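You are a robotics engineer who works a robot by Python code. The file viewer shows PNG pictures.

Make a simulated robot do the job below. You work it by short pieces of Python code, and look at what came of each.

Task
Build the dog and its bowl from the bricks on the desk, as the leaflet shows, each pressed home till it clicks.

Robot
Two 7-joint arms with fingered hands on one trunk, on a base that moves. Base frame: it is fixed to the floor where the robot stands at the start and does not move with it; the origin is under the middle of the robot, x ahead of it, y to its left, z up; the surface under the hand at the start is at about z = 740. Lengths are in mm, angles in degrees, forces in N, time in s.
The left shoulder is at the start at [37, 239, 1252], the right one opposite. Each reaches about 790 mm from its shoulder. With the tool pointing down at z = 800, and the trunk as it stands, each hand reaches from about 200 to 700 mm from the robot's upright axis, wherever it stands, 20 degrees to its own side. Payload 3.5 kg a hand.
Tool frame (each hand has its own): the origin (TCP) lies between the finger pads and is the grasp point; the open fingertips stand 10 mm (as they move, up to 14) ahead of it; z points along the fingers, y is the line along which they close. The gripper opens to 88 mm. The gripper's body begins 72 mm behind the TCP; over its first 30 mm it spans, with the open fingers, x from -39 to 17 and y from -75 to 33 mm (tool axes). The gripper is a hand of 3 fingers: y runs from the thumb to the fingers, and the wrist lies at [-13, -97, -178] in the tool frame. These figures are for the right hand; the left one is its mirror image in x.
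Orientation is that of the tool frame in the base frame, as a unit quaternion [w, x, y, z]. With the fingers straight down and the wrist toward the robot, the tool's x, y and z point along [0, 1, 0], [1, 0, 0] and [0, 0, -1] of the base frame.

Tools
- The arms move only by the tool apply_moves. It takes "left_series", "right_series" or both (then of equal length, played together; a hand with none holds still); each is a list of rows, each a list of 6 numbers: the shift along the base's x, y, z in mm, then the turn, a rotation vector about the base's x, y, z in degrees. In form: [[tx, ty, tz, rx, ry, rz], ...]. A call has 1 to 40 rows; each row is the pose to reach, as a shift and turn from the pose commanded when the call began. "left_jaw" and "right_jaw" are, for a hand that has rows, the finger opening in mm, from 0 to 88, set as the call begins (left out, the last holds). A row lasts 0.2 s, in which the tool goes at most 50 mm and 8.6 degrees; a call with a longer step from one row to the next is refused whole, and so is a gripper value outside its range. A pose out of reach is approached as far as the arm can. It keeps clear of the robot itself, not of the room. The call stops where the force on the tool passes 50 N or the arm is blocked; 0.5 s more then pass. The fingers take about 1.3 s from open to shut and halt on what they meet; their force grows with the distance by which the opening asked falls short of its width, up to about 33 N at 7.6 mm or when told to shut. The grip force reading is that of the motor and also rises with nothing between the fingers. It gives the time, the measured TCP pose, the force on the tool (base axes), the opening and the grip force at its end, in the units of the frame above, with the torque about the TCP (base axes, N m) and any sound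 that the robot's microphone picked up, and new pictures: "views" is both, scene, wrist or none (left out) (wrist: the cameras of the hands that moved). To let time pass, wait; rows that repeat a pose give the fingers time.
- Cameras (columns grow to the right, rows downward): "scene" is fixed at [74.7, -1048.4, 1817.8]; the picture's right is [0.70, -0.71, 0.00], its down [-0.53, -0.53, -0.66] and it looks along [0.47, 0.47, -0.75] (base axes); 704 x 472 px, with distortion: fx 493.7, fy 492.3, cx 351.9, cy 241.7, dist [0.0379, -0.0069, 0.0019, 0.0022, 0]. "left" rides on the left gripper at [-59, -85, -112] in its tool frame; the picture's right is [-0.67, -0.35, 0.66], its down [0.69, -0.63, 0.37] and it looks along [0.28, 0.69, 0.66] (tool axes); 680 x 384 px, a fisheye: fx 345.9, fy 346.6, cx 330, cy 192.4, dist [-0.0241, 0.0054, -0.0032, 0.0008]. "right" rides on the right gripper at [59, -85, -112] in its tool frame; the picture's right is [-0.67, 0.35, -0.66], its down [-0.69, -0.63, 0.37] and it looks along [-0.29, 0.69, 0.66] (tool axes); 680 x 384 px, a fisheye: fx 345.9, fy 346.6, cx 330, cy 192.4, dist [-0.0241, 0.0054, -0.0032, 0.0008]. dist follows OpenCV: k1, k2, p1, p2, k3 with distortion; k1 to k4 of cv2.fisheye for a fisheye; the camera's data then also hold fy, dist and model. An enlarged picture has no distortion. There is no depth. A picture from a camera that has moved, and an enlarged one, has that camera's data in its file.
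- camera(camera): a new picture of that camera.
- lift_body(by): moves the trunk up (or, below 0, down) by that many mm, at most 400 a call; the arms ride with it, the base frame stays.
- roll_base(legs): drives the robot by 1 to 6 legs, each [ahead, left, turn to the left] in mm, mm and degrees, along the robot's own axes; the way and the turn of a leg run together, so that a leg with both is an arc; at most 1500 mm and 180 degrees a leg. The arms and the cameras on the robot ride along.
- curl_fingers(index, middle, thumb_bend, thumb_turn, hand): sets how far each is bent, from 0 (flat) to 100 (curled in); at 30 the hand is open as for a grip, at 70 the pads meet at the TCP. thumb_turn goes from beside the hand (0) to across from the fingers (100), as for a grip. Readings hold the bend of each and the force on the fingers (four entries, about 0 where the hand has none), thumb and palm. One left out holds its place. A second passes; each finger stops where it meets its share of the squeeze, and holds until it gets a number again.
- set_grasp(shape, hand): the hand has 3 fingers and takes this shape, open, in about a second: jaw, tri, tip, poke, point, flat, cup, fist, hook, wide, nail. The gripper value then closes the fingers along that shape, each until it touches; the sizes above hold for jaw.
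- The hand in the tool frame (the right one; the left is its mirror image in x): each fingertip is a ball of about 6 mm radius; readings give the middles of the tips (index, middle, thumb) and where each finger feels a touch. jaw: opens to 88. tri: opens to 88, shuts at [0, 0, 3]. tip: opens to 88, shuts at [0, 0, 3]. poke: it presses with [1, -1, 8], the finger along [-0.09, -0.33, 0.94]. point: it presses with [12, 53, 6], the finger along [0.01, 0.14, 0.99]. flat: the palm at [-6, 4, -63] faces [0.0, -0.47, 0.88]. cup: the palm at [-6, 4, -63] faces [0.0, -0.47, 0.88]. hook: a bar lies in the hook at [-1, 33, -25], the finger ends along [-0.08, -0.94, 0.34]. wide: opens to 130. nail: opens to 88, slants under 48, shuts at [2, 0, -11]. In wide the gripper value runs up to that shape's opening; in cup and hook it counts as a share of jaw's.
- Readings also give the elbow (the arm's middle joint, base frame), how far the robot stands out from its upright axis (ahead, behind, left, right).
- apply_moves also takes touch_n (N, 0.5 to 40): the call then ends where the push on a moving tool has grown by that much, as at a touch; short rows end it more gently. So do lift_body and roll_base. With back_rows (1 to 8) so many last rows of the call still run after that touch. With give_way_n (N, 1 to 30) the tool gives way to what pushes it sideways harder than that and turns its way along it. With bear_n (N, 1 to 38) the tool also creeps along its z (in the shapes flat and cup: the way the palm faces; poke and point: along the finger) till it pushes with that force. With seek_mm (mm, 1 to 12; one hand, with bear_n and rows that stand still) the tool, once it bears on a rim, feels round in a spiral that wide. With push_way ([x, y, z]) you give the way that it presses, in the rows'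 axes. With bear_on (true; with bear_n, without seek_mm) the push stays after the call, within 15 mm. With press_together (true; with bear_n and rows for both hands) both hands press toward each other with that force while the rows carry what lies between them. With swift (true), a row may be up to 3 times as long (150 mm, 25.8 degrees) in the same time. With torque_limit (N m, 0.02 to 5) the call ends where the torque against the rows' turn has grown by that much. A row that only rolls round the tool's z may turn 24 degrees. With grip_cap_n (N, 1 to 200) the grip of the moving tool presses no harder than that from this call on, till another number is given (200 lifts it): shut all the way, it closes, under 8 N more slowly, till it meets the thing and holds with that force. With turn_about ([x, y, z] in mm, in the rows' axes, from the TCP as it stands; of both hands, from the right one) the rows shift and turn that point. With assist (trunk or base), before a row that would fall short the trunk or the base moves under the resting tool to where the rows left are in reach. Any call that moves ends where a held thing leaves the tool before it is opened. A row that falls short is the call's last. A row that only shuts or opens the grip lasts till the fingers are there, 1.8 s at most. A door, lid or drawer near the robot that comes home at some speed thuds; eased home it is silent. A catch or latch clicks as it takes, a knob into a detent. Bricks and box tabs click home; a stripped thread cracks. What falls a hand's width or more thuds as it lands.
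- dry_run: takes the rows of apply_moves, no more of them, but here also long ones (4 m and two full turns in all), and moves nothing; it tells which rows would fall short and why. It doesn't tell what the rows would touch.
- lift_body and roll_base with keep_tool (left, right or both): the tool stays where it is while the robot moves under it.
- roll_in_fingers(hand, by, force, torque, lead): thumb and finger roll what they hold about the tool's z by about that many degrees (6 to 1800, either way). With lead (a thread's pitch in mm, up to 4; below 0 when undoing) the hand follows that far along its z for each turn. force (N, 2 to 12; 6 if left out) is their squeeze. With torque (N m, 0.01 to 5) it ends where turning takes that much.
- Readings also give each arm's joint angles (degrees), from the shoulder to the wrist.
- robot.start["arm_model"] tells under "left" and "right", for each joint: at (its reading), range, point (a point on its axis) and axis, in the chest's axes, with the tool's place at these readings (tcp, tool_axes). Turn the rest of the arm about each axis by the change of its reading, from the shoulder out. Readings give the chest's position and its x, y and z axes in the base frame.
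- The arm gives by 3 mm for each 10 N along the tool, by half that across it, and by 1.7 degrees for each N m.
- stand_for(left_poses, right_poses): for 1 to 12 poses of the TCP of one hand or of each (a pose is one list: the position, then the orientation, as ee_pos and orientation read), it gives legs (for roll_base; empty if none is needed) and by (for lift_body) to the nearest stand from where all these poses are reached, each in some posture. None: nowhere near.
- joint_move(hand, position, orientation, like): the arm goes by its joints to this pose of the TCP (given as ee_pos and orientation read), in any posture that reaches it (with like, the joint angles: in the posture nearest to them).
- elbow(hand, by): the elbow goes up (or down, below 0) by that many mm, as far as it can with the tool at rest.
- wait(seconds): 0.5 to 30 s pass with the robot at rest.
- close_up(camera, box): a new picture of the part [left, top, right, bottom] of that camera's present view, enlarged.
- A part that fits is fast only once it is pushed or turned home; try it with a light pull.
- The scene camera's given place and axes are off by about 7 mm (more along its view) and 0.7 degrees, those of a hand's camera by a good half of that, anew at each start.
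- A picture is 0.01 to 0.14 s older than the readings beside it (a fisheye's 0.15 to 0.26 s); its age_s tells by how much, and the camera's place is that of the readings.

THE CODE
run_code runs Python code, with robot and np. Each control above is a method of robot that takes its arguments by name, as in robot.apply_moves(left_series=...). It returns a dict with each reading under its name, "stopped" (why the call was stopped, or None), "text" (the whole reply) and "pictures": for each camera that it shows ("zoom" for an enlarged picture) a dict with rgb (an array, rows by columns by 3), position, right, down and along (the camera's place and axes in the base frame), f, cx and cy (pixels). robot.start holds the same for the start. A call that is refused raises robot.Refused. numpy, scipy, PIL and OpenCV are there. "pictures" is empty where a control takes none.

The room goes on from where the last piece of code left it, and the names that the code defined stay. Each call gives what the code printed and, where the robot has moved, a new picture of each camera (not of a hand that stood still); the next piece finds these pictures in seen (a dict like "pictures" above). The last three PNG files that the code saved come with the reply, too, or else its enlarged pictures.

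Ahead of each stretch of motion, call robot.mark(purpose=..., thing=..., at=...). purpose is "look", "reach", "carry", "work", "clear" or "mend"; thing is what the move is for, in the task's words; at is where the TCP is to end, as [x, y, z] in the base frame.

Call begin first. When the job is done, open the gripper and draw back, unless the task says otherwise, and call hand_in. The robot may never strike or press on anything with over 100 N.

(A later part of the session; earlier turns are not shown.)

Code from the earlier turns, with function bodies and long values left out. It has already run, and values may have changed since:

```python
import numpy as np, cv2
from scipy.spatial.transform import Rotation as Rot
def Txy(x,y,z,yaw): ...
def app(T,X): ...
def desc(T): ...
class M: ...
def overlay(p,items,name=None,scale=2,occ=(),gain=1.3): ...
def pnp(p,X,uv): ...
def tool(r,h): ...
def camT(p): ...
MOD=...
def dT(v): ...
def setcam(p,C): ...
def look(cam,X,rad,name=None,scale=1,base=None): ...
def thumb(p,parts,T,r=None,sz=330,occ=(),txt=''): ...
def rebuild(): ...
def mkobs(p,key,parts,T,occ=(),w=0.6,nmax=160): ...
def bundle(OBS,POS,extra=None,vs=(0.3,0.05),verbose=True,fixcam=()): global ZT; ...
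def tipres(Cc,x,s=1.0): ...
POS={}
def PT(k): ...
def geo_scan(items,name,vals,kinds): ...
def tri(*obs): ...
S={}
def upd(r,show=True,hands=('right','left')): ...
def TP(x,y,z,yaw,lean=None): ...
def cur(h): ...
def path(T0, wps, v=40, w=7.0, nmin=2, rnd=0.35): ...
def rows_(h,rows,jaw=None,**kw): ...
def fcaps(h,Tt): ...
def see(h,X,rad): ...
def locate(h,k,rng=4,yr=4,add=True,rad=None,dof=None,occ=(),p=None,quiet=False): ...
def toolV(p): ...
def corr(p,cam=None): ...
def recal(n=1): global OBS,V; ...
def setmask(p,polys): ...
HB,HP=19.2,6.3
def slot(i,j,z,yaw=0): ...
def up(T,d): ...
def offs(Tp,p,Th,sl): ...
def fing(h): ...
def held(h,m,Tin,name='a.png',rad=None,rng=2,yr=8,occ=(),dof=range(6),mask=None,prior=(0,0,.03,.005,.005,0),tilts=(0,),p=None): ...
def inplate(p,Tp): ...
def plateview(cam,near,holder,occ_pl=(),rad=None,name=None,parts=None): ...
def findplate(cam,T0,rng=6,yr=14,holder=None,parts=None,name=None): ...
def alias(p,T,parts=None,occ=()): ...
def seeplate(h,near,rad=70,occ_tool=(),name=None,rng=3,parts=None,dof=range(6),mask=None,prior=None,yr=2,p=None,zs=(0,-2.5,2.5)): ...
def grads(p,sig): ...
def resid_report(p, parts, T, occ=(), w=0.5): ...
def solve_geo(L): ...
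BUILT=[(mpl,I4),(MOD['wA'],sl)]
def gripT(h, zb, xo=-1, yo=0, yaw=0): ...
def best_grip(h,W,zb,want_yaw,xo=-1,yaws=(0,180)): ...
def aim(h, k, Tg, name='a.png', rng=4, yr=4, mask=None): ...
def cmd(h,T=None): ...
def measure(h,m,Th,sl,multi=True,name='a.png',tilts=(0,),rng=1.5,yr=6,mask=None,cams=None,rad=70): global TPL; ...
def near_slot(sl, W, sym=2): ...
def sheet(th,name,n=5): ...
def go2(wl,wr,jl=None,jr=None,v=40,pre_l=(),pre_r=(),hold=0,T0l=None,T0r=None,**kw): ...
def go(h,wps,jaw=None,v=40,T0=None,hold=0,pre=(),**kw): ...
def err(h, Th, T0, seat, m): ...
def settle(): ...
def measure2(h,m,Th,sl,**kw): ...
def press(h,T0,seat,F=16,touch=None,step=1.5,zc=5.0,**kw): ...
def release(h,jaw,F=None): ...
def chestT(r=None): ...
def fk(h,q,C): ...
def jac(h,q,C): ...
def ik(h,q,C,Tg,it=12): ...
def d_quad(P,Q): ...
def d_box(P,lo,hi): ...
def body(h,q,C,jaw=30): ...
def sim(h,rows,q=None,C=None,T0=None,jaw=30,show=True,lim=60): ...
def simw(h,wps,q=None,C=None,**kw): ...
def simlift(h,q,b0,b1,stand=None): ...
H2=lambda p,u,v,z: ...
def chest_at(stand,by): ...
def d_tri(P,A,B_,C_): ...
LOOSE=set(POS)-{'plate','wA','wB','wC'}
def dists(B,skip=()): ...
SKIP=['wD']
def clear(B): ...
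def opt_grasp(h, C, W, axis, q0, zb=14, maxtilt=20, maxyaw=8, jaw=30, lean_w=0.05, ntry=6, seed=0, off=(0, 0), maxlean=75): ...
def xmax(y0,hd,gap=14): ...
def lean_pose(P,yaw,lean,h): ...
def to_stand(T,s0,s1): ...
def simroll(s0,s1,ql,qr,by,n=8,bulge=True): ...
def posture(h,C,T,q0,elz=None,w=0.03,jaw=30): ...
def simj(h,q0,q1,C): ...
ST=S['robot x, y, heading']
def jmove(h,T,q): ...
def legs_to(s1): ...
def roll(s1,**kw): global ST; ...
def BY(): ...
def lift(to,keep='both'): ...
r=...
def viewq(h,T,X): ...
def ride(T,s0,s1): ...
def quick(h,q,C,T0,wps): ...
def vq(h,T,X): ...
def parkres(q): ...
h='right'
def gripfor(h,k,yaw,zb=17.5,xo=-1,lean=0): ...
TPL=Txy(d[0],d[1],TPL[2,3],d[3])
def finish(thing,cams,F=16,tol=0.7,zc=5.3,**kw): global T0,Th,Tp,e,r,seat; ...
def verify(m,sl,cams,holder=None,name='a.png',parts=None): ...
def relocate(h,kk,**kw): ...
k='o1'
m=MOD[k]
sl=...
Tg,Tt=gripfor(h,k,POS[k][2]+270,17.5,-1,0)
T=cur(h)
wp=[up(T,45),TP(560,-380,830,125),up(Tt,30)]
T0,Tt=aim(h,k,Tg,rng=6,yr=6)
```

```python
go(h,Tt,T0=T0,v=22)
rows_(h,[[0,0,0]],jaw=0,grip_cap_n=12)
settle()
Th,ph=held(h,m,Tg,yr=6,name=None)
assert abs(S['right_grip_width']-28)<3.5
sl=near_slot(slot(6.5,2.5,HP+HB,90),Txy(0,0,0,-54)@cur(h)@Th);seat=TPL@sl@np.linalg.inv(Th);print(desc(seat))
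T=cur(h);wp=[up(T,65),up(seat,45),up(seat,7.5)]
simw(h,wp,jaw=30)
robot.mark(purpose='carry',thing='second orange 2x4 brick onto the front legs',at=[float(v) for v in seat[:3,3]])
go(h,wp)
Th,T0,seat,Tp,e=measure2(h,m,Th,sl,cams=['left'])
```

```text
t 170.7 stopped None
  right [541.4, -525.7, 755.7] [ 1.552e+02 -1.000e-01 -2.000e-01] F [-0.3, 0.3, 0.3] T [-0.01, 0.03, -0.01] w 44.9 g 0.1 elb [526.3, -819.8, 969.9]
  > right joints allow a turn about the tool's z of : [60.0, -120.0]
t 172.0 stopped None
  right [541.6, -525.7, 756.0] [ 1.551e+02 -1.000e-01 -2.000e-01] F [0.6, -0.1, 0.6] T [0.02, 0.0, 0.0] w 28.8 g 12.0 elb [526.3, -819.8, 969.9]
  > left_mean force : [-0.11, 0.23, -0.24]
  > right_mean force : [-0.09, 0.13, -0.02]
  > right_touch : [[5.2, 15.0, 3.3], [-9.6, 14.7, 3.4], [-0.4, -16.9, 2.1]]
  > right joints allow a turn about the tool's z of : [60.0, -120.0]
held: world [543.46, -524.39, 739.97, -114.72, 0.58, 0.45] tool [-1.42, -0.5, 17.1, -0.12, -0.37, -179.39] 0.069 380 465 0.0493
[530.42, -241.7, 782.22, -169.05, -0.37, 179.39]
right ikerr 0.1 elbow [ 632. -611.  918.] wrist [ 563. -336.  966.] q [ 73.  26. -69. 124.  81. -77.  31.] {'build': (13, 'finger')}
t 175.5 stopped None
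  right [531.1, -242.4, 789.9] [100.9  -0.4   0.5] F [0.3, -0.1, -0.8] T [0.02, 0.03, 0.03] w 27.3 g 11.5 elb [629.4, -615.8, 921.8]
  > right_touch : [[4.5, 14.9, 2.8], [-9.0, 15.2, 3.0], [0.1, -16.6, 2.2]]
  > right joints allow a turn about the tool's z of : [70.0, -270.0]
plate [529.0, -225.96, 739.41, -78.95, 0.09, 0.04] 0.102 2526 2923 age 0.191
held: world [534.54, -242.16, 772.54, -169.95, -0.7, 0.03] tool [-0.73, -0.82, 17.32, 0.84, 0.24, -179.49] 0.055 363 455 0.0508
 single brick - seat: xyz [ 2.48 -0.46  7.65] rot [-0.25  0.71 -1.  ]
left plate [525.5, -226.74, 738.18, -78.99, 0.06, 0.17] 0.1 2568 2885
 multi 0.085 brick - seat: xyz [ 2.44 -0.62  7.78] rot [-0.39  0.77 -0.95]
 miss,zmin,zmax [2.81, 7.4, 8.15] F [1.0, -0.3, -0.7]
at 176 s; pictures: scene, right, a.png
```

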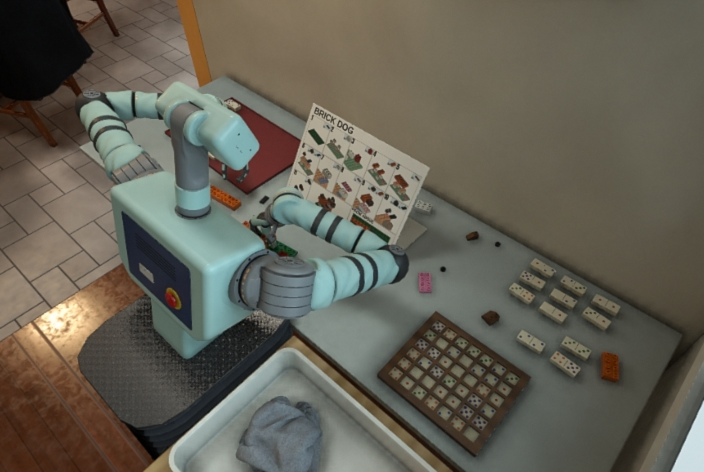

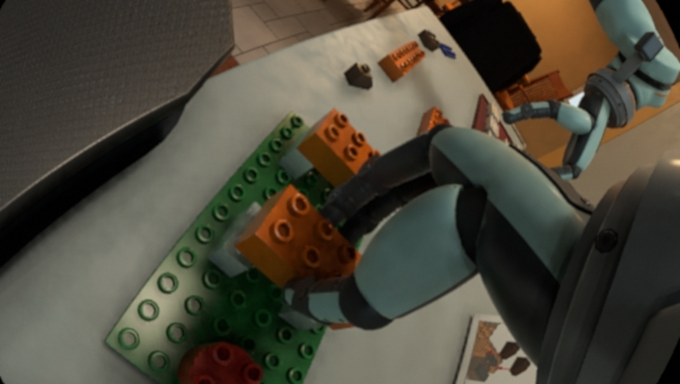

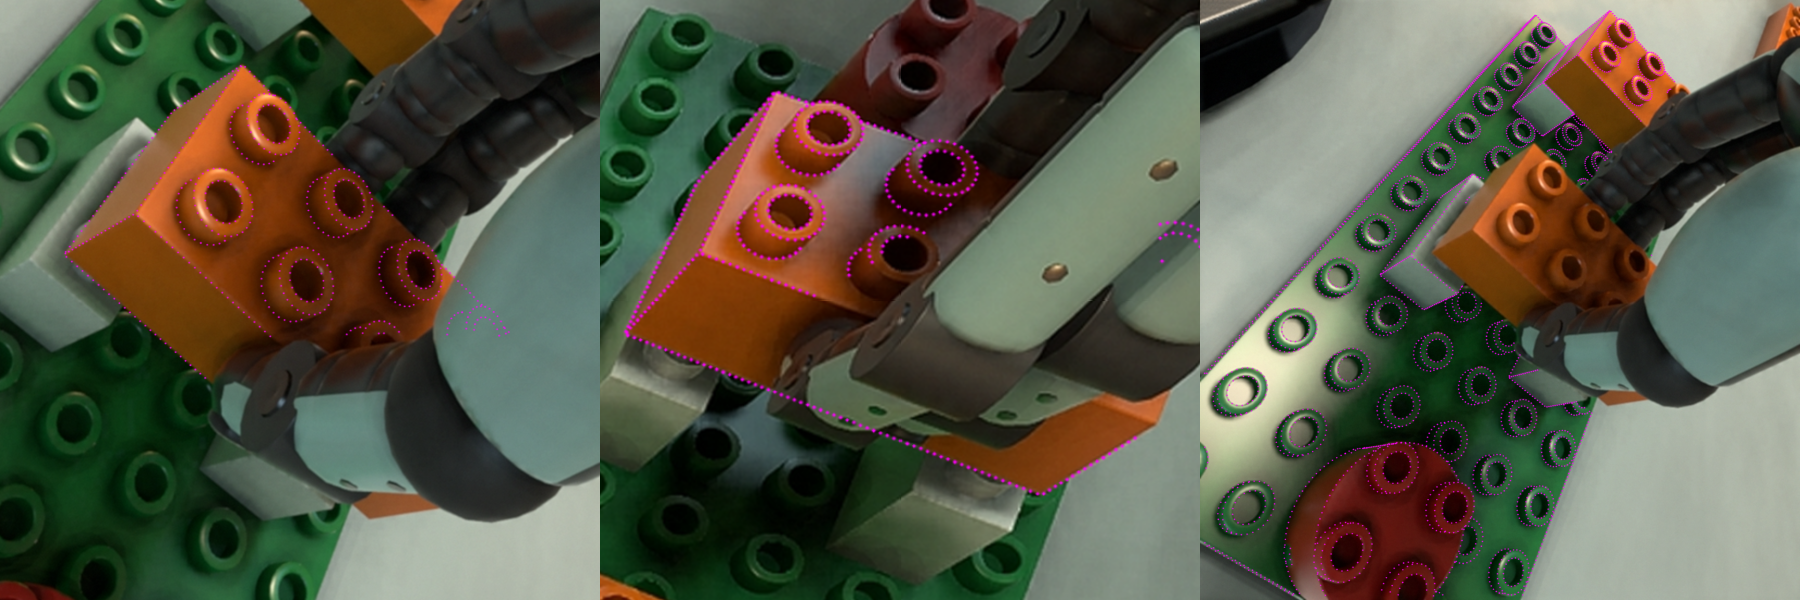

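```python
r={}
finish('second orange 2x4 brick on the front legs',['left'],F=18,zc=5.1,tol=1.1)
if 'heard' in r: verify(m,sl,['right','left'],'right')
```

```text
t 176.7 stopped None
  right [529.2, -242.1, 787.4] [101.9  -0.8  -0.2] F [-0.2, 0.4, 0.4] T [-0.02, -0.04, 0.0] w 26.8 g 12.6 elb [631.6, -612.1, 917.5]
  > right_touch : [[4.7, 14.6, 3.3], [-8.9, 15.0, 3.4], [-0.1, -16.7, 1.5]]
  > right joints allow a turn about the tool's z of : [70.0, -270.0]
plate [528.47, -226.54, 740.07, -78.77, 0.06, 0.05] 0.101 2433 2785 age 0.191
held: world [532.28, -241.81, 770.26, -167.37, -0.1, -0.14] tool [-1.24, -0.76, 17.26, -0.65, 0.3, -179.33] 0.052 379 462 0.0507
 single brick - seat: xyz [0.71 0.45 4.71] rot [0.05 0.17 1.4 ]
left plate [525.52, -226.82, 738.2, -78.99, 0.07, 0.19] 0.1 2572 2879
 multi 0.08 brick - seat: xyz [0.66 0.29 4.77] rot [-0.12  0.29  1.41]
 miss,zmin,zmax [1.16, 4.64, 4.91] F [0.2, 0.2, 1.1]
at 177 s; pictures: scene, right, a.png
```

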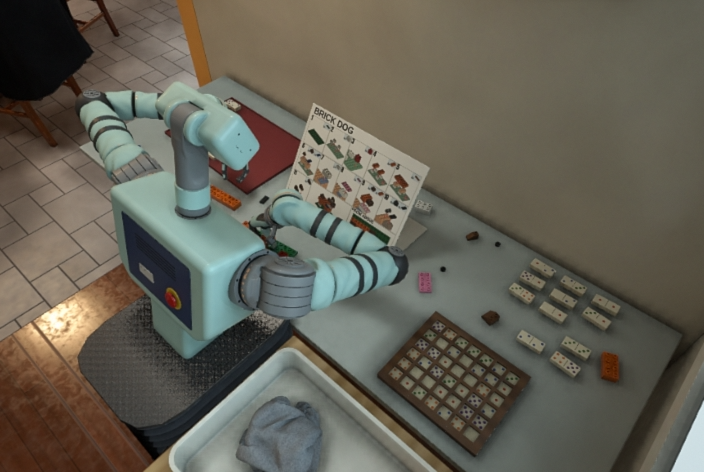

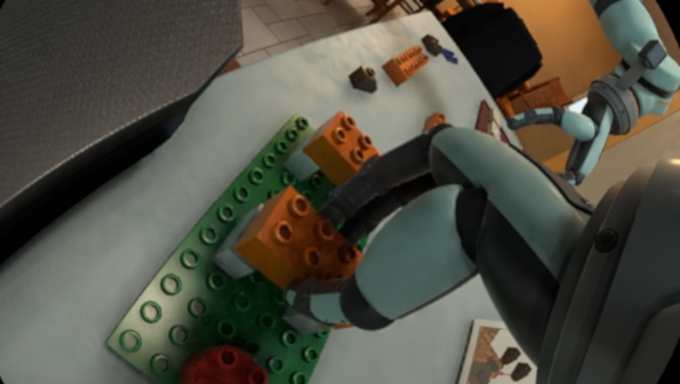

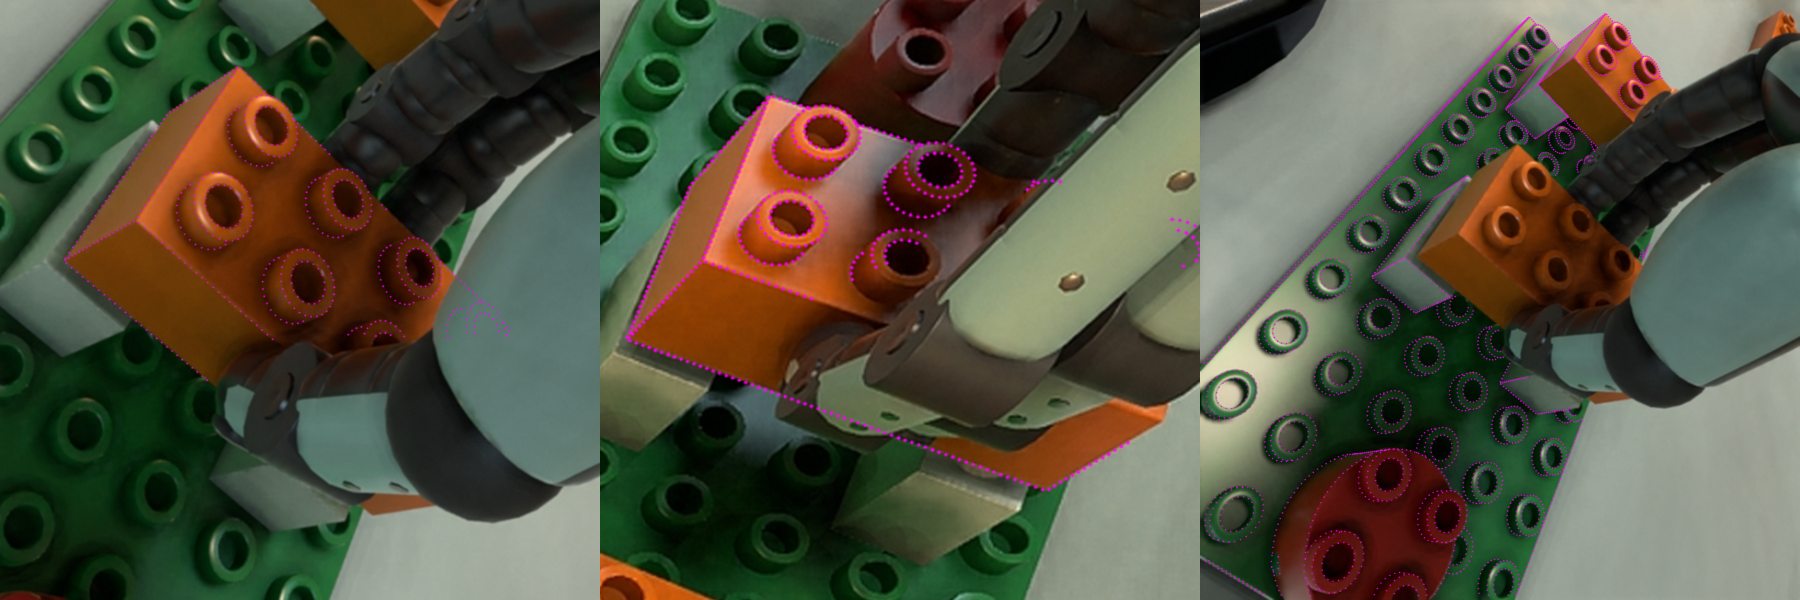

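```python
robot.mark(purpose='work',thing='press home: second orange 2x4 brick',at=[float(v) for v in seat[:3,3]])
r=press(h,T0,seat,18)
settle();verify(m,sl,['right','left'],'right');
```

```text
t 179.7 stopped None
  right [527.4, -240.9, 779.2] [100.9  -1.2  -0.7] F [0.5, -2.6, 13.2] T [-0.02, -0.01, -0.05] w 27.3 g 12.5 elb [624.1, -613.0, 907.7]
  > right_touch : [[5.1, 13.7, 3.0], [-9.8, 13.5, 2.9], [0.9, -17.0, 1.8]]
  > right joints allow a turn about the tool's z of : [80.0, -270.0]
  > heard : click
right plate [527.9, -226.62, 740.31, -78.95, 0.06, 0.0] 0.104 2311 2705
left plate [524.7, -227.05, 738.31, -79.02, 0.07, 0.18] 0.097 2489 2854
verify: xyz [ 0.   -0.11 -0.  ] rot [ 0.01  0.18 -0.02] corner z [ 0.09  0.1  -0.1  -0.1 ] 0.082 619 794
at 180 s; pictures: scene, right, a.png
```

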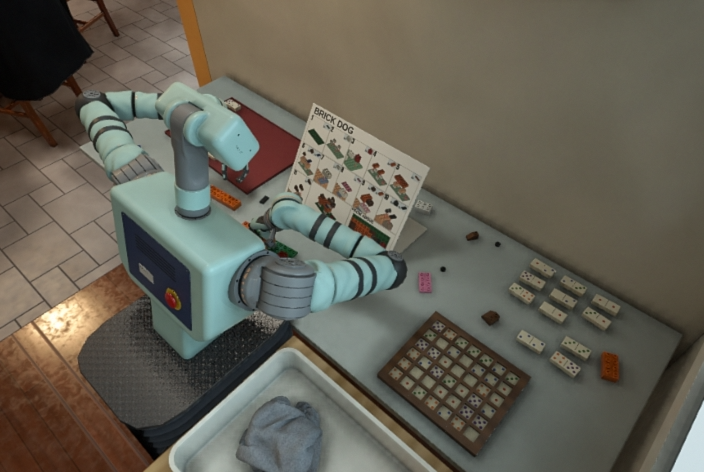

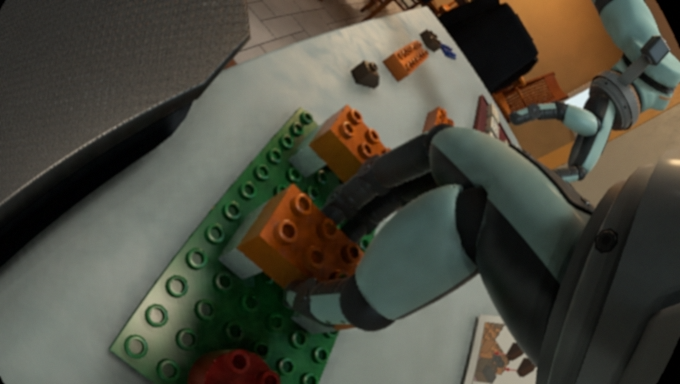

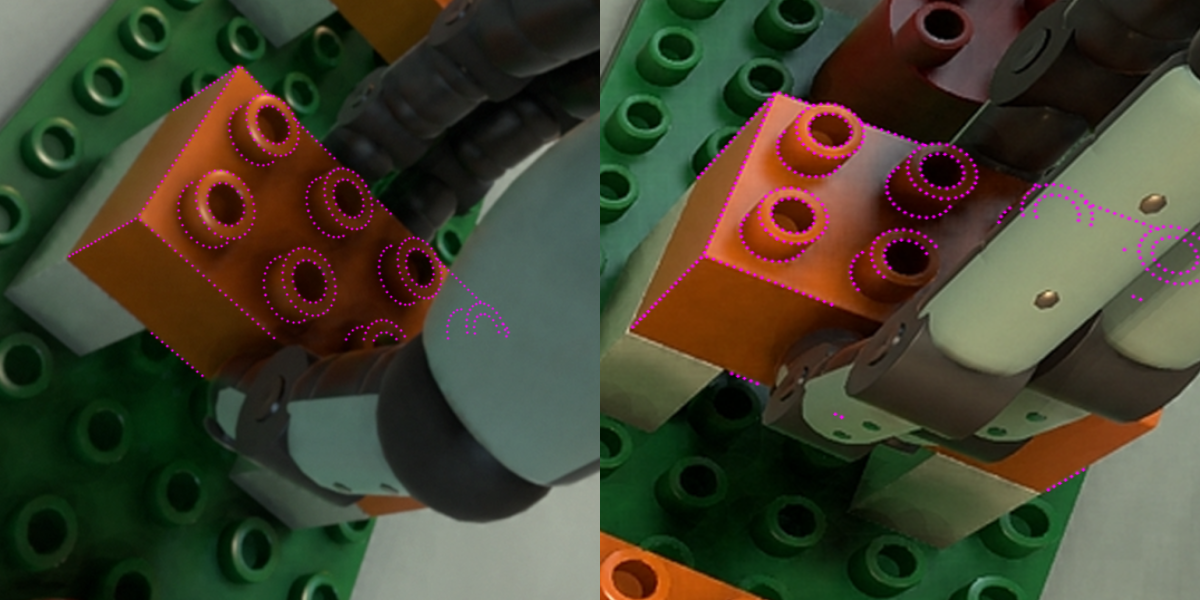

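```python
BUILT.append((m,sl));LOOSE.discard('o1')
for kk in('L1','ear1','tile'): relocate('left',kk,rng=6,yr=4)
ql=np.array(S['left_joint angles'],float);qr=np.array(S['right_joint angles'],float)
SKIP[:]=['L1','L2']
def wgrip(h,k,yaw,lean=0,hc=13,zc=-11,xo=-1):
    Tt=lean_pose((0,0,0),yaw,lean,h);W=PT(k)
    Tt[:3,3]=app(W,[0,0,hc])-Tt[:3,:3]@np.array([xo if h=='right' else -xo,0,zc])
    return np.linalg.inv(Tt)@W,Tt
for by in(-120,-60,0):
  for ln in(0,-12):
    C=chest_at(ST,by);print('by',by,'lean',ln)
    q=simlift('left',ql,-180,by);T=fk('left',q,C)[0]
    for kk,j in(('L1',3.5),('L2',1.5)):
        Tg,Tt=wgrip('left',kk,POS[kk][2],ln)
        q,_,_=simw('left',[up(T,20),up(Tt,40),Tt],q,C,jaw=110,lim=25)
        sl=near_slot(slot(3.5,j,HP+2*HB),PT(kk));seat=TPL@sl@np.linalg.inv(Tg)
        q,_,_=simw('left',[up(Tt,80),up(seat,35),seat],q,C,jaw=110,lim=25);T=up(seat,30);q,e=ik('left',q,C,T)
```

```text
left L1 [566.18, 17.94, 738.54, -80.69, 0.0, 0.0] d [-2.33 -1.47 -0.19] 0.127 786 800
left ear1 [463.76, -22.3, 738.14, 63.4, 0.0, 0.0] d [-2.33 -1.21 -0.58] 0.062 207 210
left tile [655.03, -75.36, 738.83, 15.5, 0.0, 0.0] d [-3.3  -1.18  0.11] 0.05 118 119
by -120 lean 0
left lift ikerr 0.0 elbow [ 369.  183. 1078.] q [ 28.  82. -31. 112. 123. -81.  40.] {}
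left ikerr 0.2 elbow [287. 162. 986.] wrist [562. 115. 919.] q [  1.  65. -10. 105. 120. -79. -55.] {}
left ikerr 0.1 elbow [352. 129. 941.] wrist [531. -95. 964.] q [ 17.  56. -33. 135.  86. -76.  -4.] {'build': (-7, 'finger')}
left ikerr 0.1 elbow [ 220.  173. 1036.] wrist [478. 216. 919.] q [-21.  71.   5.  98. 135. -87. -80.] {'ear1': (21, 'finger'), 'build': (19, 'finger')}
left ikerr 10.5 elbow [339. 137. 949.] wrist [ 499. -101.  964.] q [ 15.  58. -37. 140.  80. -73.  -0.] {'build': (-7, 'finger')}
by -120 lean -12
left lift ikerr 0.0 elbow [ 369.  183. 1078.] q [ 28.  82. -31. 112. 123. -81.  40.] {}
left ikerr 0.1 elbow [253. 159. 986.] wrist [528. 110. 917.] q [ -8.  64.  -5. 111. 111. -67. -64.] {}
left ikerr 8.8 elbow [321. 124. 928.] wrist [ 496. -102.  963.] q [ 10.  53. -32. 140.  70. -74.  -7.] {'build': (-7, 'finger')}
left ikerr 21.5 elbow [ 185.  160. 1030.] wrist [444. 215. 917.] q [-28.  66.  12. 101. 132. -79. -92.] {'ear1': (21, 'finger'), 'build': (13, 'finger')}
left ikerr 51.4 elbow [288. 114. 915.] wrist [ 470. -105.  955.] q [  4.  51. -30. 143.  66. -78.  -6.] {'build': (-8, 'finger')}
by -60 lean 0
left lift ikerr 0.0 elbow [ 364.  165. 1092.] q [ 27.  71. -37. 102. 115. -81.  35.] {}
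left ikerr 0.2 elbow [ 291.  137. 1012.] wrist [562. 115. 919.] q [  5.  57. -19.  91. 115. -78. -62.] {}
left ikerr 0.1 elbow [319. 100. 972.] wrist [531. -95. 964.] q [ 11.  47. -36. 121.  82. -73. -17.] {'build': (-7, 'finger')}
left ikerr 0.1 elbow [ 232.  160. 1056.] wrist [478. 216. 919.] q [-10.  65. -10.  85. 130. -85. -85.] {'ear1': (21, 'finger'), 'build': (19, 'finger')}
left ikerr 0.1 elbow [300. 106. 975.] wrist [ 499. -101.  964.] q [  8.  49. -38. 127.  77. -71. -14.] {'build': (-7, 'finger')}
by -60 lean -12
left lift ikerr 0.0 elbow [ 364.  165. 1092.] q [ 27.  71. -37. 102. 115. -81.  35.] {}
left ikerr 0.1 elbow [ 258.  137. 1012.] wrist [528. 110. 917.] q [ -2.  57. -15.  97. 108. -65. -73.] {}
left ikerr 0.1 elbow [285.  93. 961.] wrist [ 496. -102.  963.] q [  4.  45. -34. 127.  67. -69. -21.] {'build': (-7, 'finger')}
left ikerr 0.1 elbow [ 202.  157. 1062.] wrist [444. 215. 917.] q [ -18.   65.   -5.   89.  130.  -73. -100.] {'ear1': (21, 'finger'), 'build': (18, 'finger')}
left ikerr 0.1 elbow [265.  98. 966.] wrist [ 465. -108.  963.] q [  1.  47. -36. 131.  61. -67. -18.] {'build': (-7, 'finger')}
by 0 lean 0
left lift ikerr 0.0 elbow [ 362.  140. 1113.] q [ 25.  61. -41.  89. 109. -79.  28.] {}
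left ikerr 0.2 elbow [ 303.  107. 1044.] wrist [562. 115. 919.] q [  9.  48. -24.  75. 113. -77. -73.] {}
left ikerr 0.1 elbow [ 302.   72. 1012.] wrist [531. -95. 964.] q [  8.  40. -38. 108.  80. -68. -29.] {'build': (-7, 'finger')}
left ikerr 0.2 elbow [ 252.  138. 1077.] wrist [478. 216. 919.] q [ -2.  57. -19.  69. 127. -85. -93.] {'ear1': (21, 'finger'), 'build': (19, 'finger')}
left ikerr 0.1 elbow [ 279.   78. 1013.] wrist [ 499. -101.  964.] q [  4.  42. -40. 113.  76. -66. -27.] {'build': (-7, 'finger')}
by 0 lean -12
left lift ikerr 0.0 elbow [ 362.  140. 1113.] q [ 25.  61. -41.  89. 109. -79.  28.] {}
left ikerr 0.1 elbow [ 269.  110. 1043.] wrist [528. 110. 917.] q [  2.  49. -21.  82. 108. -64. -83.] {}
left ikerr 0.1 elbow [ 266.   66. 1003.] wrist [ 496. -102.  963.] q [  2.  39. -36. 113.  65. -61. -34.] {'build': (-7, 'finger')}
left ikerr 0.2 elbow [ 220.  138. 1081.] wrist [443. 215. 917.] q [  -9.   58.  -15.   74.  128.  -73. -107.] {'ear1': (21, 'finger'), 'build': (18, 'finger')}
left ikerr 0.1 elbow [ 244.   70. 1007.] wrist [ 465. -108.  963.] q [ -3.  40. -38. 117.  61. -60. -32.] {'build': (-7, 'finger')}
at 180 s; pictures: 876_zoom.png, 878_zoom.png, 880_zoom.png
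```

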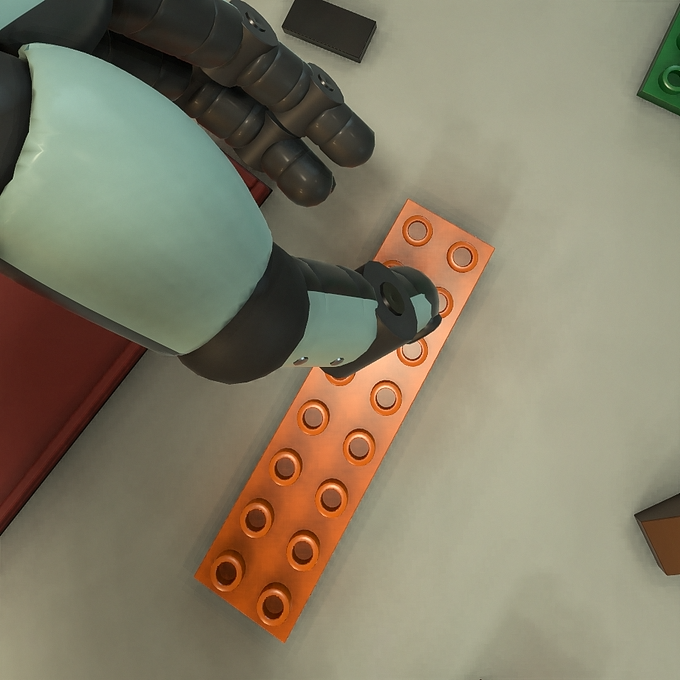

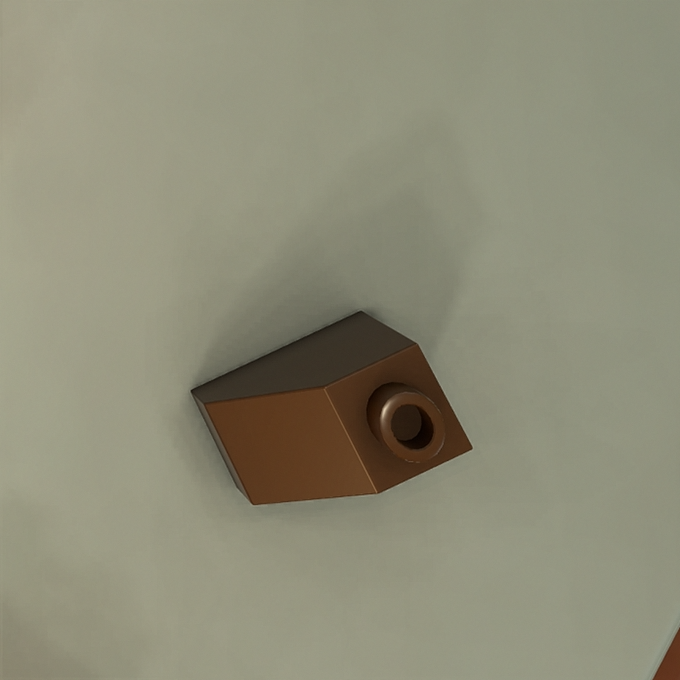

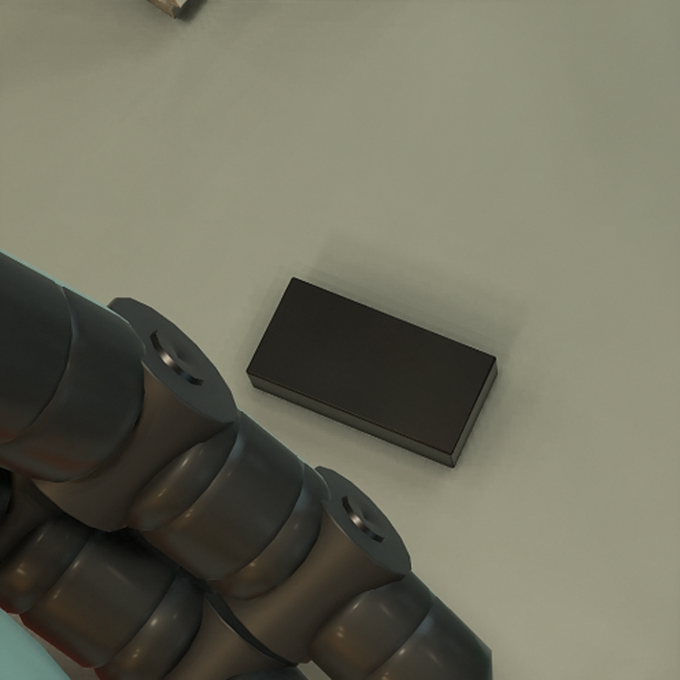

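```python
C6=chest_at(ST,-60);C18=chestT()
PX=app(TPL,np.array([[-96,0,55],[32,32,55],[32,-32,55],[-96,-32,55]]))
for P,yw,ln in(((620,-440,915),45,0),((620,-420,915),55,10),((640,-420,915),60,15),((620,-400,915),50,10),((660,-400,915),70,10)):
    T=lean_pose(P,yw,ln,'right');print(P,yw,ln,vq('right',T,PX).round().tolist())
    Tl=up(T,-120);q,_,_=simw('right',[up(cur('right'),45),up(Tl,30),Tl],jaw=46)
    q2,e_=ik('right',q,C6,T,30);print('   ',q2.round(),round(e_,1))
```

```text
(620, -440, 915) 45 0 [[98.0, -27.0, 400.0], [134.0, 67.0, 315.0], [62.0, 68.0, 303.0], [69.0, -29.0, 397.0]]
right ikerr 36.7 elbow [ 534. -802.  937.] wrist [ 575. -519.  966.] q [ 49.  62. -51. 143.  65. -87.  72.] {'build': (5, 'finger')}
    [ 45.  59. -54. 136.  65. -79.  64.] 0.1
(620, -420, 915) 55 10 [[143.0, 28.0, 414.0], [175.0, 117.0, 324.0], [106.0, 114.0, 317.0], [115.0, 26.0, 412.0]]
right ikerr 0.1 elbow [ 541. -805.  954.] wrist [ 600. -524.  968.] q [ 53.  64. -51. 139.  75. -68.  53.] {'build': (5, 'finger')}
    [ 49.  60. -56. 128.  78. -63.  44.] 0.0
(640, -420, 915) 60 15 [[152.0, 44.0, 429.0], [176.0, 126.0, 334.0], [109.0, 123.0, 333.0], [125.0, 42.0, 430.0]]
right ikerr 0.1 elbow [ 545. -803.  958.] wrist [ 642. -533.  963.] q [ 54.  64. -50. 130.  89. -63.  37.] {'build': (5, 'finger')}
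    [ 50.  58. -55. 119.  93. -61.  28.] 0.0
(620, -400, 915) 50 10 [[116.0, 40.0, 392.0], [158.0, 136.0, 307.0], [85.0, 141.0, 300.0], [87.0, 40.0, 390.0]]
right ikerr 0.1 elbow [ 555. -786.  941.] wrist [ 591. -502.  968.] q [ 55.  59. -54. 139.  70. -75.  65.] {'build': (5, 'finger')}
    [ 50.  56. -58. 129.  72. -68.  56.] 0.0
(660, -400, 915) 70 10 [[172.0, 30.0, 421.0], [176.0, 118.0, 324.0], [110.0, 101.0, 328.0], [147.0, 23.0, 423.0]]
right ikerr 0.1 elbow [ 572. -776.  954.] wrist [ 668. -506.  968.] q [ 60.  58. -53. 124.  94. -67.  26.] {'build': (5, 'finger')}
    [ 55.  53. -56. 112.  98. -65.  17.] 0.0
at 180 s; pictures: none, as the robot has not moved
```

```python
Tpk=lean_pose((650,-395,795),62,18,'right')
robot.mark(purpose='clear',thing='second orange 2x4 brick',at=[650,-395,795])
release('right',46)
h='left';k='L1';m=MOD[k];Tg,Tt=wgrip(h,k,POS[k][2])
robot.mark(purpose='reach',thing='orange 2x8 brick',at=[float(v) for v in Tt[:3,3]])
upd(robot.set_grasp(shape='wide',hand='left'),hands=('left',));fing('left')
wr=[up(cur('right'),45),up(Tpk,30),Tpk];wl=[up(Tt,35)]
simw('right',wr,jaw=46);simw('left',wl,jaw=110)
go2(wl,wr);settle();fing('left');print(S['left_grip_width'])
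```

```text
t 181.3 stopped None
  right [526.6, -241.9, 780.7] [100.9  -1.1  -0.6] F [0.5, -0.2, 0.1] T [-0.01, 0.01, 0.03] w 42.2 g 0.2 elb [622.5, -612.6, 908.2]
  > right joints allow a turn about the tool's z of : [70.0, -270.0]
t 182.2 stopped None
  left [595.8, -23.9, 840.0] [-24.   29.8 -27. ] F [0.7, -0.4, 0.3] T [0.01, 0.03, 0.02] w 125.6 g 0.1 elb [371.6, 191.6, 1080.9]
  tips [[-5.0, 70.1, -11.1], [8.5, 67.0, -8.7], [1.6, -69.1, -11.2]] touch [[-4.9, 7.8, 4.2], [9.5, 7.9, 2.0], [2.0, -8.7, 4.3]] ff [0.0, 0.0, 0.0, 0.1, 0.1, 0.1] bend [13.0, 18.0, 0.0, 100.0]
right ikerr 0.1 elbow [ 563. -781.  948.] wrist [ 664. -512.  960.] q [ 57.  59. -51. 125.  93. -64.  34.] {'build': (6, 'finger')}
left ikerr 0.2 elbow [ 290.  191. 1005.] wrist [562. 115. 954.] q [-10.  80.  10. 119. 132. -77. -49.] {'tray': (39, 'finger'), 'tile': (45, 'finger')}
t 185.5 stopped None
  left [563.4, 16.6, 778.3] [-80.6   0.1   0. ] F [-0.4, -0.2, 0.8] T [0.02, -0.01, 0.02] w 129.4 g 0.1 elb [288.5, 193.9, 1024.7]
  right [651.2, -396.7, 795.0] [62.   0.3 18. ] F [0.1, 0.0, 0.4] T [0.02, -0.02, -0.01] w 44.2 g 0.1 elb [562.0, -779.3, 949.9]
  > left joints allow a turn about the tool's z of : [190.0, -70.0]
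  > right joints allow a turn about the tool's z of : [90.0, -100.0]
  tips [[-5.6, 69.9, -12.2], [9.2, 70.7, -10.8], [-0.2, -71.1, -12.9]] touch [[-4.9, 7.8, 4.2], [9.5, 7.9, 2.0], [2.0, -8.7, 4.3]] ff [0.1, 0.0, 0.1, 0.0, 0.0, 0.0] bend [13.0, 15.0, 0.0, 100.0]
129.4
at 186 s; pictures: scene, right, left
```

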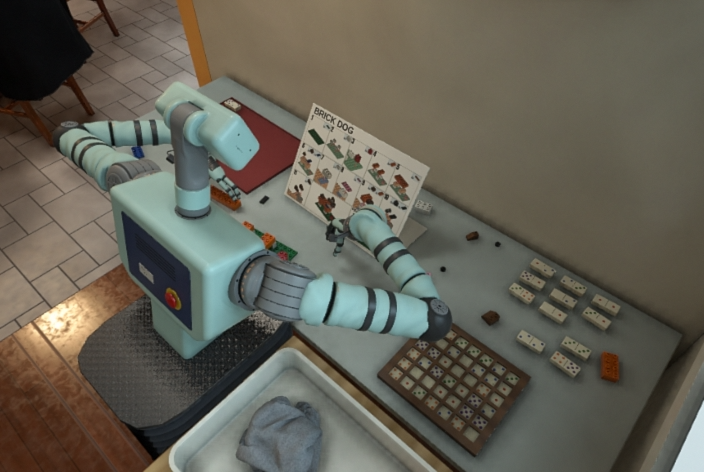

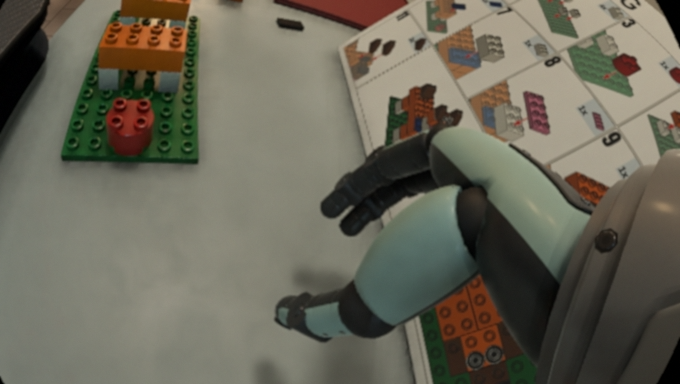

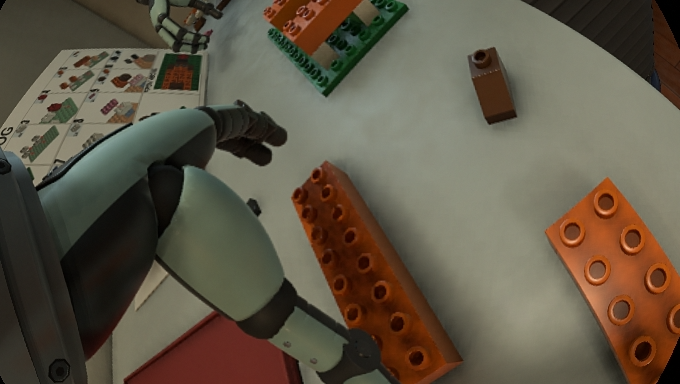

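```python
T=cur('left')
p1=look('scene',app(T,[0,0,-25]),110,'s.png',2)
p2=look('left',app(T,[0,65,-25]),50,'l.png',1)
T0,Tt=aim(h,k,Tg,rng=5,yr=3)
print(m.a,m.b,m.h)
```

```text
L1 [566.2, 17.18, 739.65, -80.56, 0.0, 0.0] d [ 0.02 -0.76  0.92] 0.087 1020 1198
63.74 15.74 19.2
at 186 s; pictures: s.png, l.png, a.png
```

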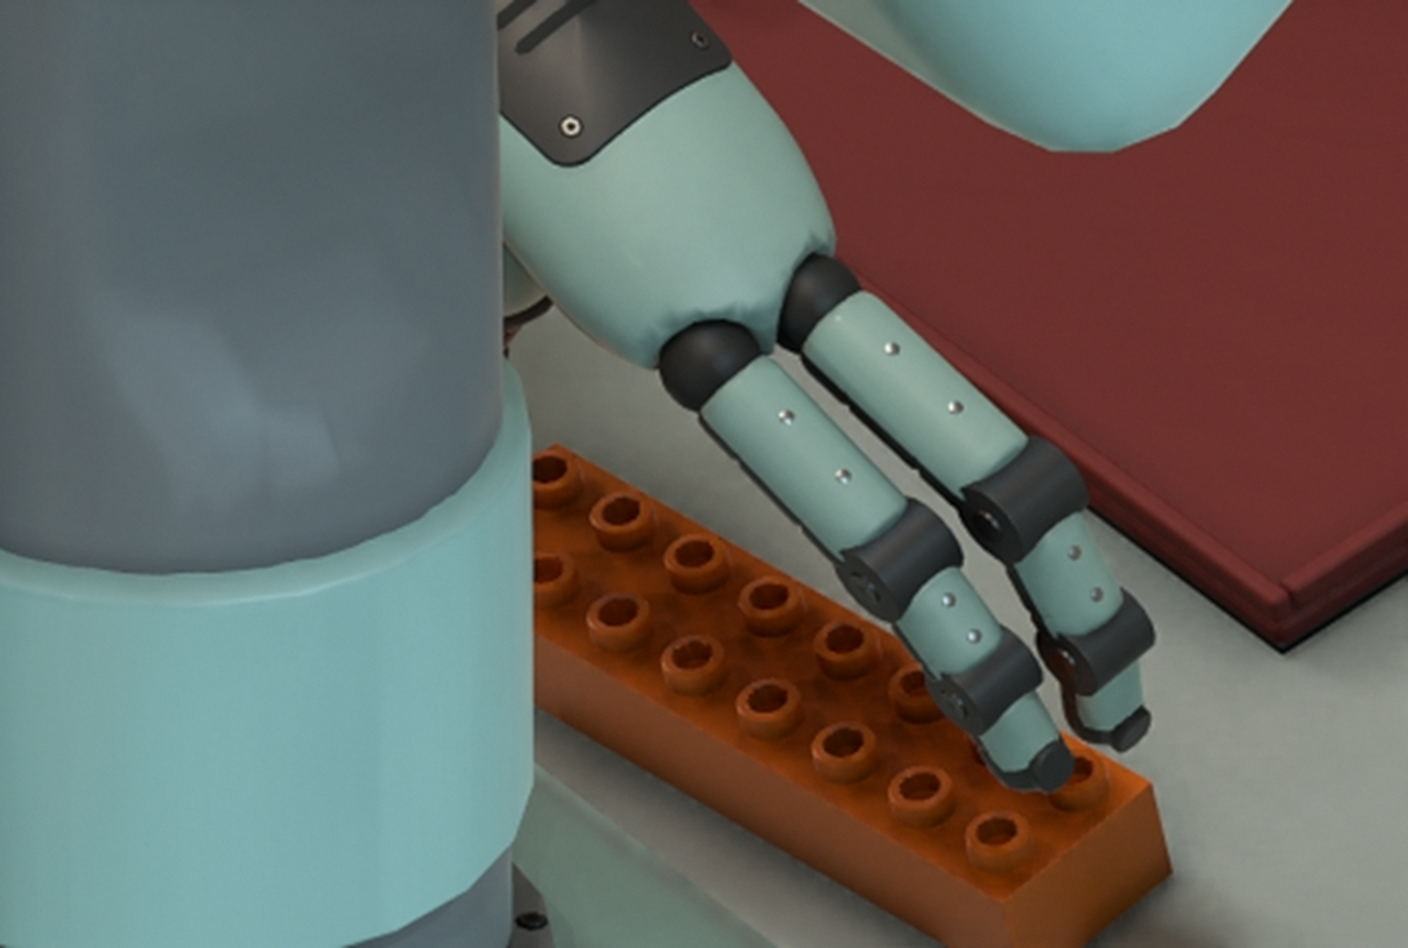

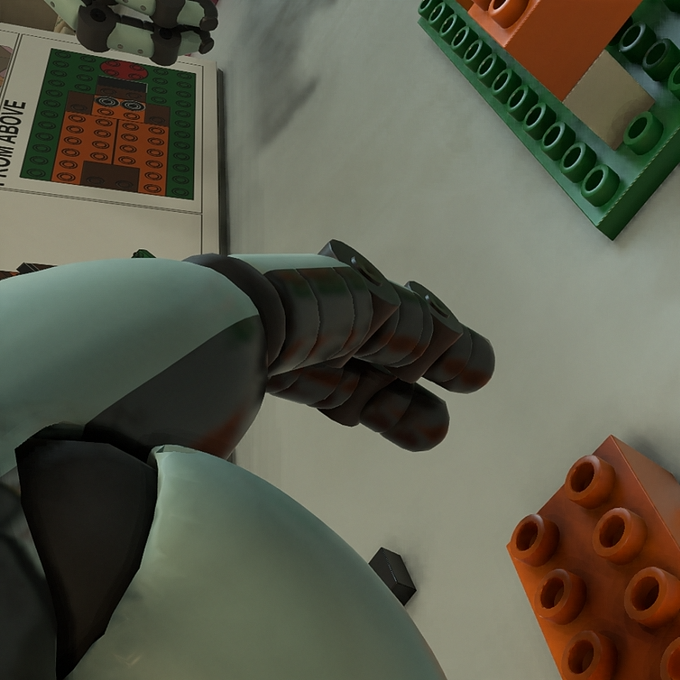

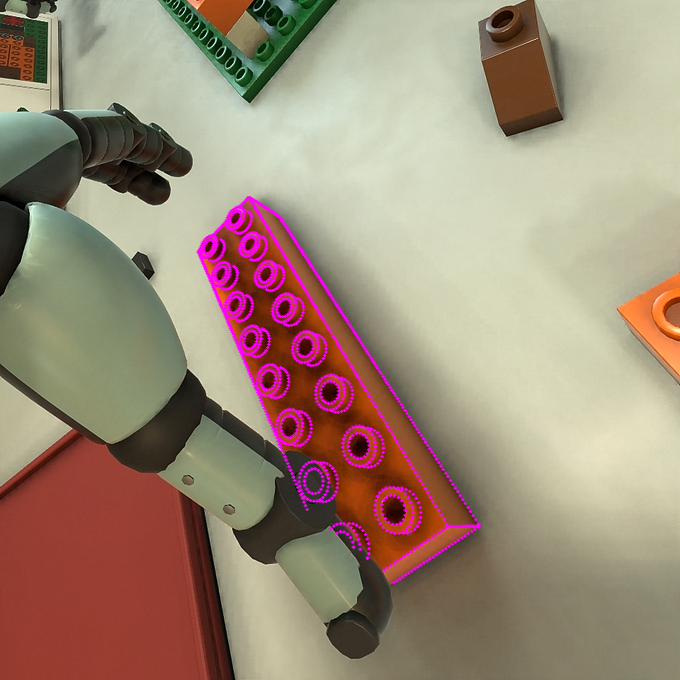

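```python
def ray(p,u,v):
    d=np.array(p['right'])*(u-p['cx'])/p['f']+np.array(p['down'])*(v-p['cy'])/p['f']+np.array(p['along']);return np.array(p['position']),d
def onplane(p,u,v,T,x):
    o,d=ray(p,u,v);Ti=np.linalg.inv(T);o=app(Ti,o);d=Ti[:3,:3]@d;return (o+d*(x-o[0])/d[0]).round(1)
print('index MCP',onplane(p1,708/2,365/2,T,-12),'PIP',onplane(p1,865/2,580/2,T,-14),'DIP',onplane(p1,960/2,700/2,T,-13),'tip',onplane(p1,1020/2,757/2,T,-5.6))
print('l PIP',onplane(p2,362,265,T,-14),'DIP',onplane(p2,437,302,T,-13),'tip',onplane(p2,462,360,T,-5.6))
p3=see('left',app(PT(k),[0,0,8]),max(np.hypot(m.a,m.b)*1.2+10,32))
print('thumb tip',onplane(p3,352,603,T,0),'IP',onplane(p3,282,512,T,0),'MP',onplane(p3,150,410,T,0))
```

```text
index MCP [-12.   27.9 -70. ] PIP [-14.   54.7 -44.3] DIP [-13.   68.6 -27.5] tip [ -5.6  69.2 -10.4]
l PIP [-14.   63.3 -39.3] DIP [-13.   72.6 -21.1] tip [-5.6 75.4 -8.5]
thumb tip [  0.  -70.3  -7.5] IP [  0.  -54.1 -17.8] MP [  0.  -36.4 -44.8]
at 186 s; pictures: 894_zoom.png
```

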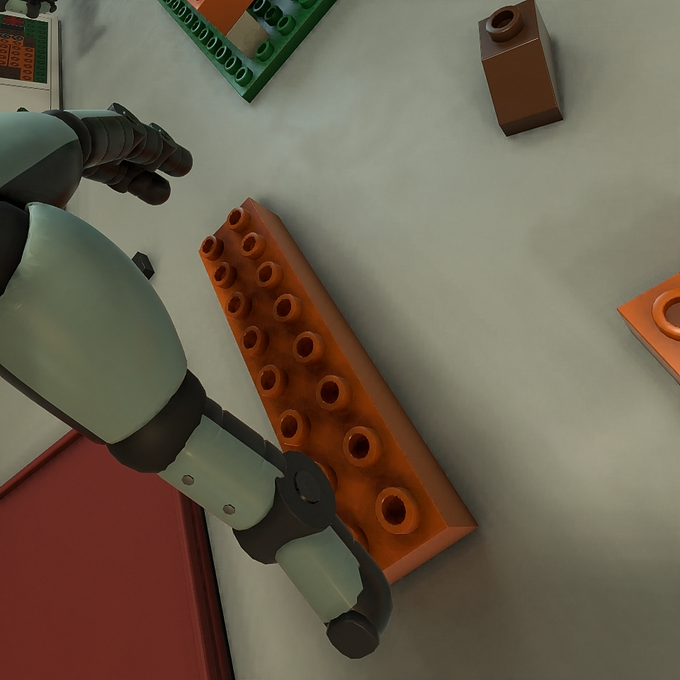

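```python
ql=np.array(S['left_joint angles'],float);T=cur('left')
def tiltgrip(h,k,yaw,tilt,hc,xo=0,lean=0,yo=0):
    # tilt>0: thumb side higher; hc: height of the grip's middle over the piece's bottom
    Tt=TP(0,0,0,yaw,[0,lean if h=='right' else -lean,0]);Tt[:3,:3]=Rot.from_rotvec(np.radians(-tilt)*np.array([np.sin(np.radians(yaw)),-np.cos(np.radians(yaw)),0])).as_matrix()@Tt[:3,:3]
    W=PT(k);Tt[:3,3]=app(W,[0,0,hc])-Tt[:3,:3]@np.array([xo if h=='right' else -xo,yo,2.5])
    return np.linalg.inv(Tt)@W,Tt
print(tiltgrip('left','L2',0,12,17)[1].round(2))
for by in(-60,-10):
  for dy,js in((90,(1.5,3.5)),(-90,(3.5,1.5))):
    print('by',by,'dy',dy);C=chest_at(ST,by)
    Tg,Tt=gripfor('left','L1',POS['L1'][2]+dy,17.5,-1)
    q,_,_=simw('left',[up(Tt,35),Tt,up(Tt,20)],ql,C18,jaw=46,lim=25)
    T1=up(Tt,20+by+180);q,_=ik('left',q,C,T1,30)
    sl=near_slot(slot(3.5,js[0],HP+2*HB),PT('L1'));seat=TPL@sl@np.linalg.inv(Tg)
    q,_,_=simw('left',[up(seat,35),seat],q,C,jaw=30,lim=25)
    Tg,Tt=tiltgrip('left','L2',POS['L2'][2]+dy,12,17)
    q,_,_=simw('left',[up(seat,35),up(Tt,80),Tt],q,C,jaw=46,lim=25)
    sl=near_slot(slot(3.5,js[1],HP+2*HB),PT('L2'));seat=TPL@sl@np.linalg.inv(Tg)
    q,_,_=simw('left',[up(Tt,90),up(seat,35),seat],q,C,jaw=30,lim=25)
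```

```text
[[ 0.0000e+00  9.8000e-01 -2.1000e-01  4.7102e+02]
 [ 1.0000e+00  0.0000e+00  0.0000e+00  1.1905e+02]
 [ 0.0000e+00 -2.1000e-01 -9.8000e-01  7.5817e+02]
 [ 0.0000e+00  0.0000e+00  0.0000e+00  1.0000e+00]]
by -60 dy 90
left ikerr 32.9 elbow [236. 179. 993.] wrist [476.  29. 946.] q [-24.  74.  13. 143.  53. -74.  80.] {'tray': (15, 'finger')}
left ikerr 35.1 elbow [259.  31. 918.] wrist [ 409. -206.  980.] q [   1.   32.  -52.  138.   19. -114.  101.] {'build': (5, 'finger')}
left ikerr 38.4 elbow [ 203.  182. 1142.] wrist [413. 129. 952.] q [-27.  81. -15. 114.  51. -34.  47.] {'build': (10, 'finger')}
left ikerr 5.4 elbow [349.  60. 946.] wrist [ 479. -191.  998.] q [  18.   39.  -50.  133.   52. -122.  114.] {'build': (4, 'finger')}
by -60 dy -90
left ikerr 0.2 elbow [423. 174. 993.] wrist [664.  22. 954.] q [  39.   78.  -35.  113.  157. -139.  -76.] {'tray': (22, 'finger')}
left ikerr 0.1 elbow [456.  40. 990.] wrist [ 635. -185.  980.] q [  39.   37.  -52.  102.  133. -133.  -59.] {'build': (7, 'finger')}
left ikerr 0.2 elbow [ 248.  134. 1009.] wrist [528. 108. 952.] q [  -5.   55.   -7.  103.  108. -136. -117.] {'build': (12, 'finger')}
left ikerr 0.1 elbow [424.  49. 973.] wrist [ 565. -200.  998.] q [  32.   38.  -52.  118.  118. -132.  -51.] {'build': (7, 'finger')}
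by -10 dy 90
left ikerr 32.9 elbow [236. 179. 993.] wrist [476.  29. 946.] q [-24.  74.  13. 143.  53. -74.  80.] {'tray': (15, 'finger')}
left ikerr 0.2 elbow [249.  32. 972.] wrist [ 409. -206.  980.] q [  -1.   33.  -54.  127.   12. -100.  100.] {'build': (5, 'finger')}
left ikerr 0.1 elbow [ 235.  183. 1171.] wrist [413. 129. 952.] q [ -8.  81. -43. 104.  37. -27.  59.] {'build': (10, 'finger')}
left ikerr 0.1 elbow [329.  54. 994.] wrist [ 479. -191.  998.] q [  14.   37.  -53.  122.   41. -107.  106.] {'build': (4, 'finger')}
by -10 dy -90
left ikerr 0.2 elbow [423. 174. 993.] wrist [664.  22. 954.] q [  39.   78.  -35.  113.  157. -139.  -76.] {'tray': (22, 'finger')}
left ikerr 0.1 elbow [ 429.   12. 1015.] wrist [ 635. -185.  980.] q [  33.   30.  -50.   90.  124. -134.  -68.] {'build': (7, 'finger')}
left ikerr 0.2 elbow [ 250.  102. 1024.] wrist [528. 108. 952.] q [  -3.   46.   -8.   92.   95. -132. -126.] {'build': (12, 'finger')}
left ikerr 0.1 elbow [382.  22. 994.] wrist [ 565. -200.  998.] q [  24.   31.  -48.  107.  108. -133.  -61.] {'build': (7, 'finger')}
at 186 s; pictures: none, as the robot has not moved
```

```python
Tg,Tt=gripfor('left','L1',POS['L1'][2]-90,17.5,-1)
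robot.mark(purpose='reach',thing='orange 2x8 brick, across its width',at=[float(v) for v in Tt[:3,3]])
go(h,[up(Tt,28)],jaw=46);settle();fing(h)
T0,Tt=aim(h,k,Tg,rng=5,yr=3)
```

```text
t 189.4 stopped None
  left [566.8, 17.9, 782.5] [-170.3    0.    -0.2] F [0.1, 0.1, 0.0] T [-0.01, 0.0, -0.02] w 45.7 g 0.0 elb [424.8, 172.2, 1010.3]
  > left joints allow a turn about the tool's z of : [100.0, -130.0]
  tips [[-5.8, 29.3, 4.2], [8.9, 28.4, 2.7], [-0.3, -29.9, 2.6]] touch [[-4.9, 7.8, 4.2], [9.5, 7.9, 2.0], [2.0, -8.7, 4.3]] ff [0.1, 0.1, 0.0, 0.0, 0.0, 0.0] bend [49.0, 49.0, 49.0, 100.0]
L1 [564.03, 16.99, 739.82, -80.77, 0.0, 0.0] d [-2.15 -0.95  1.1 ] 0.064 727 794
at 190 s; pictures: scene, left, a.png
```

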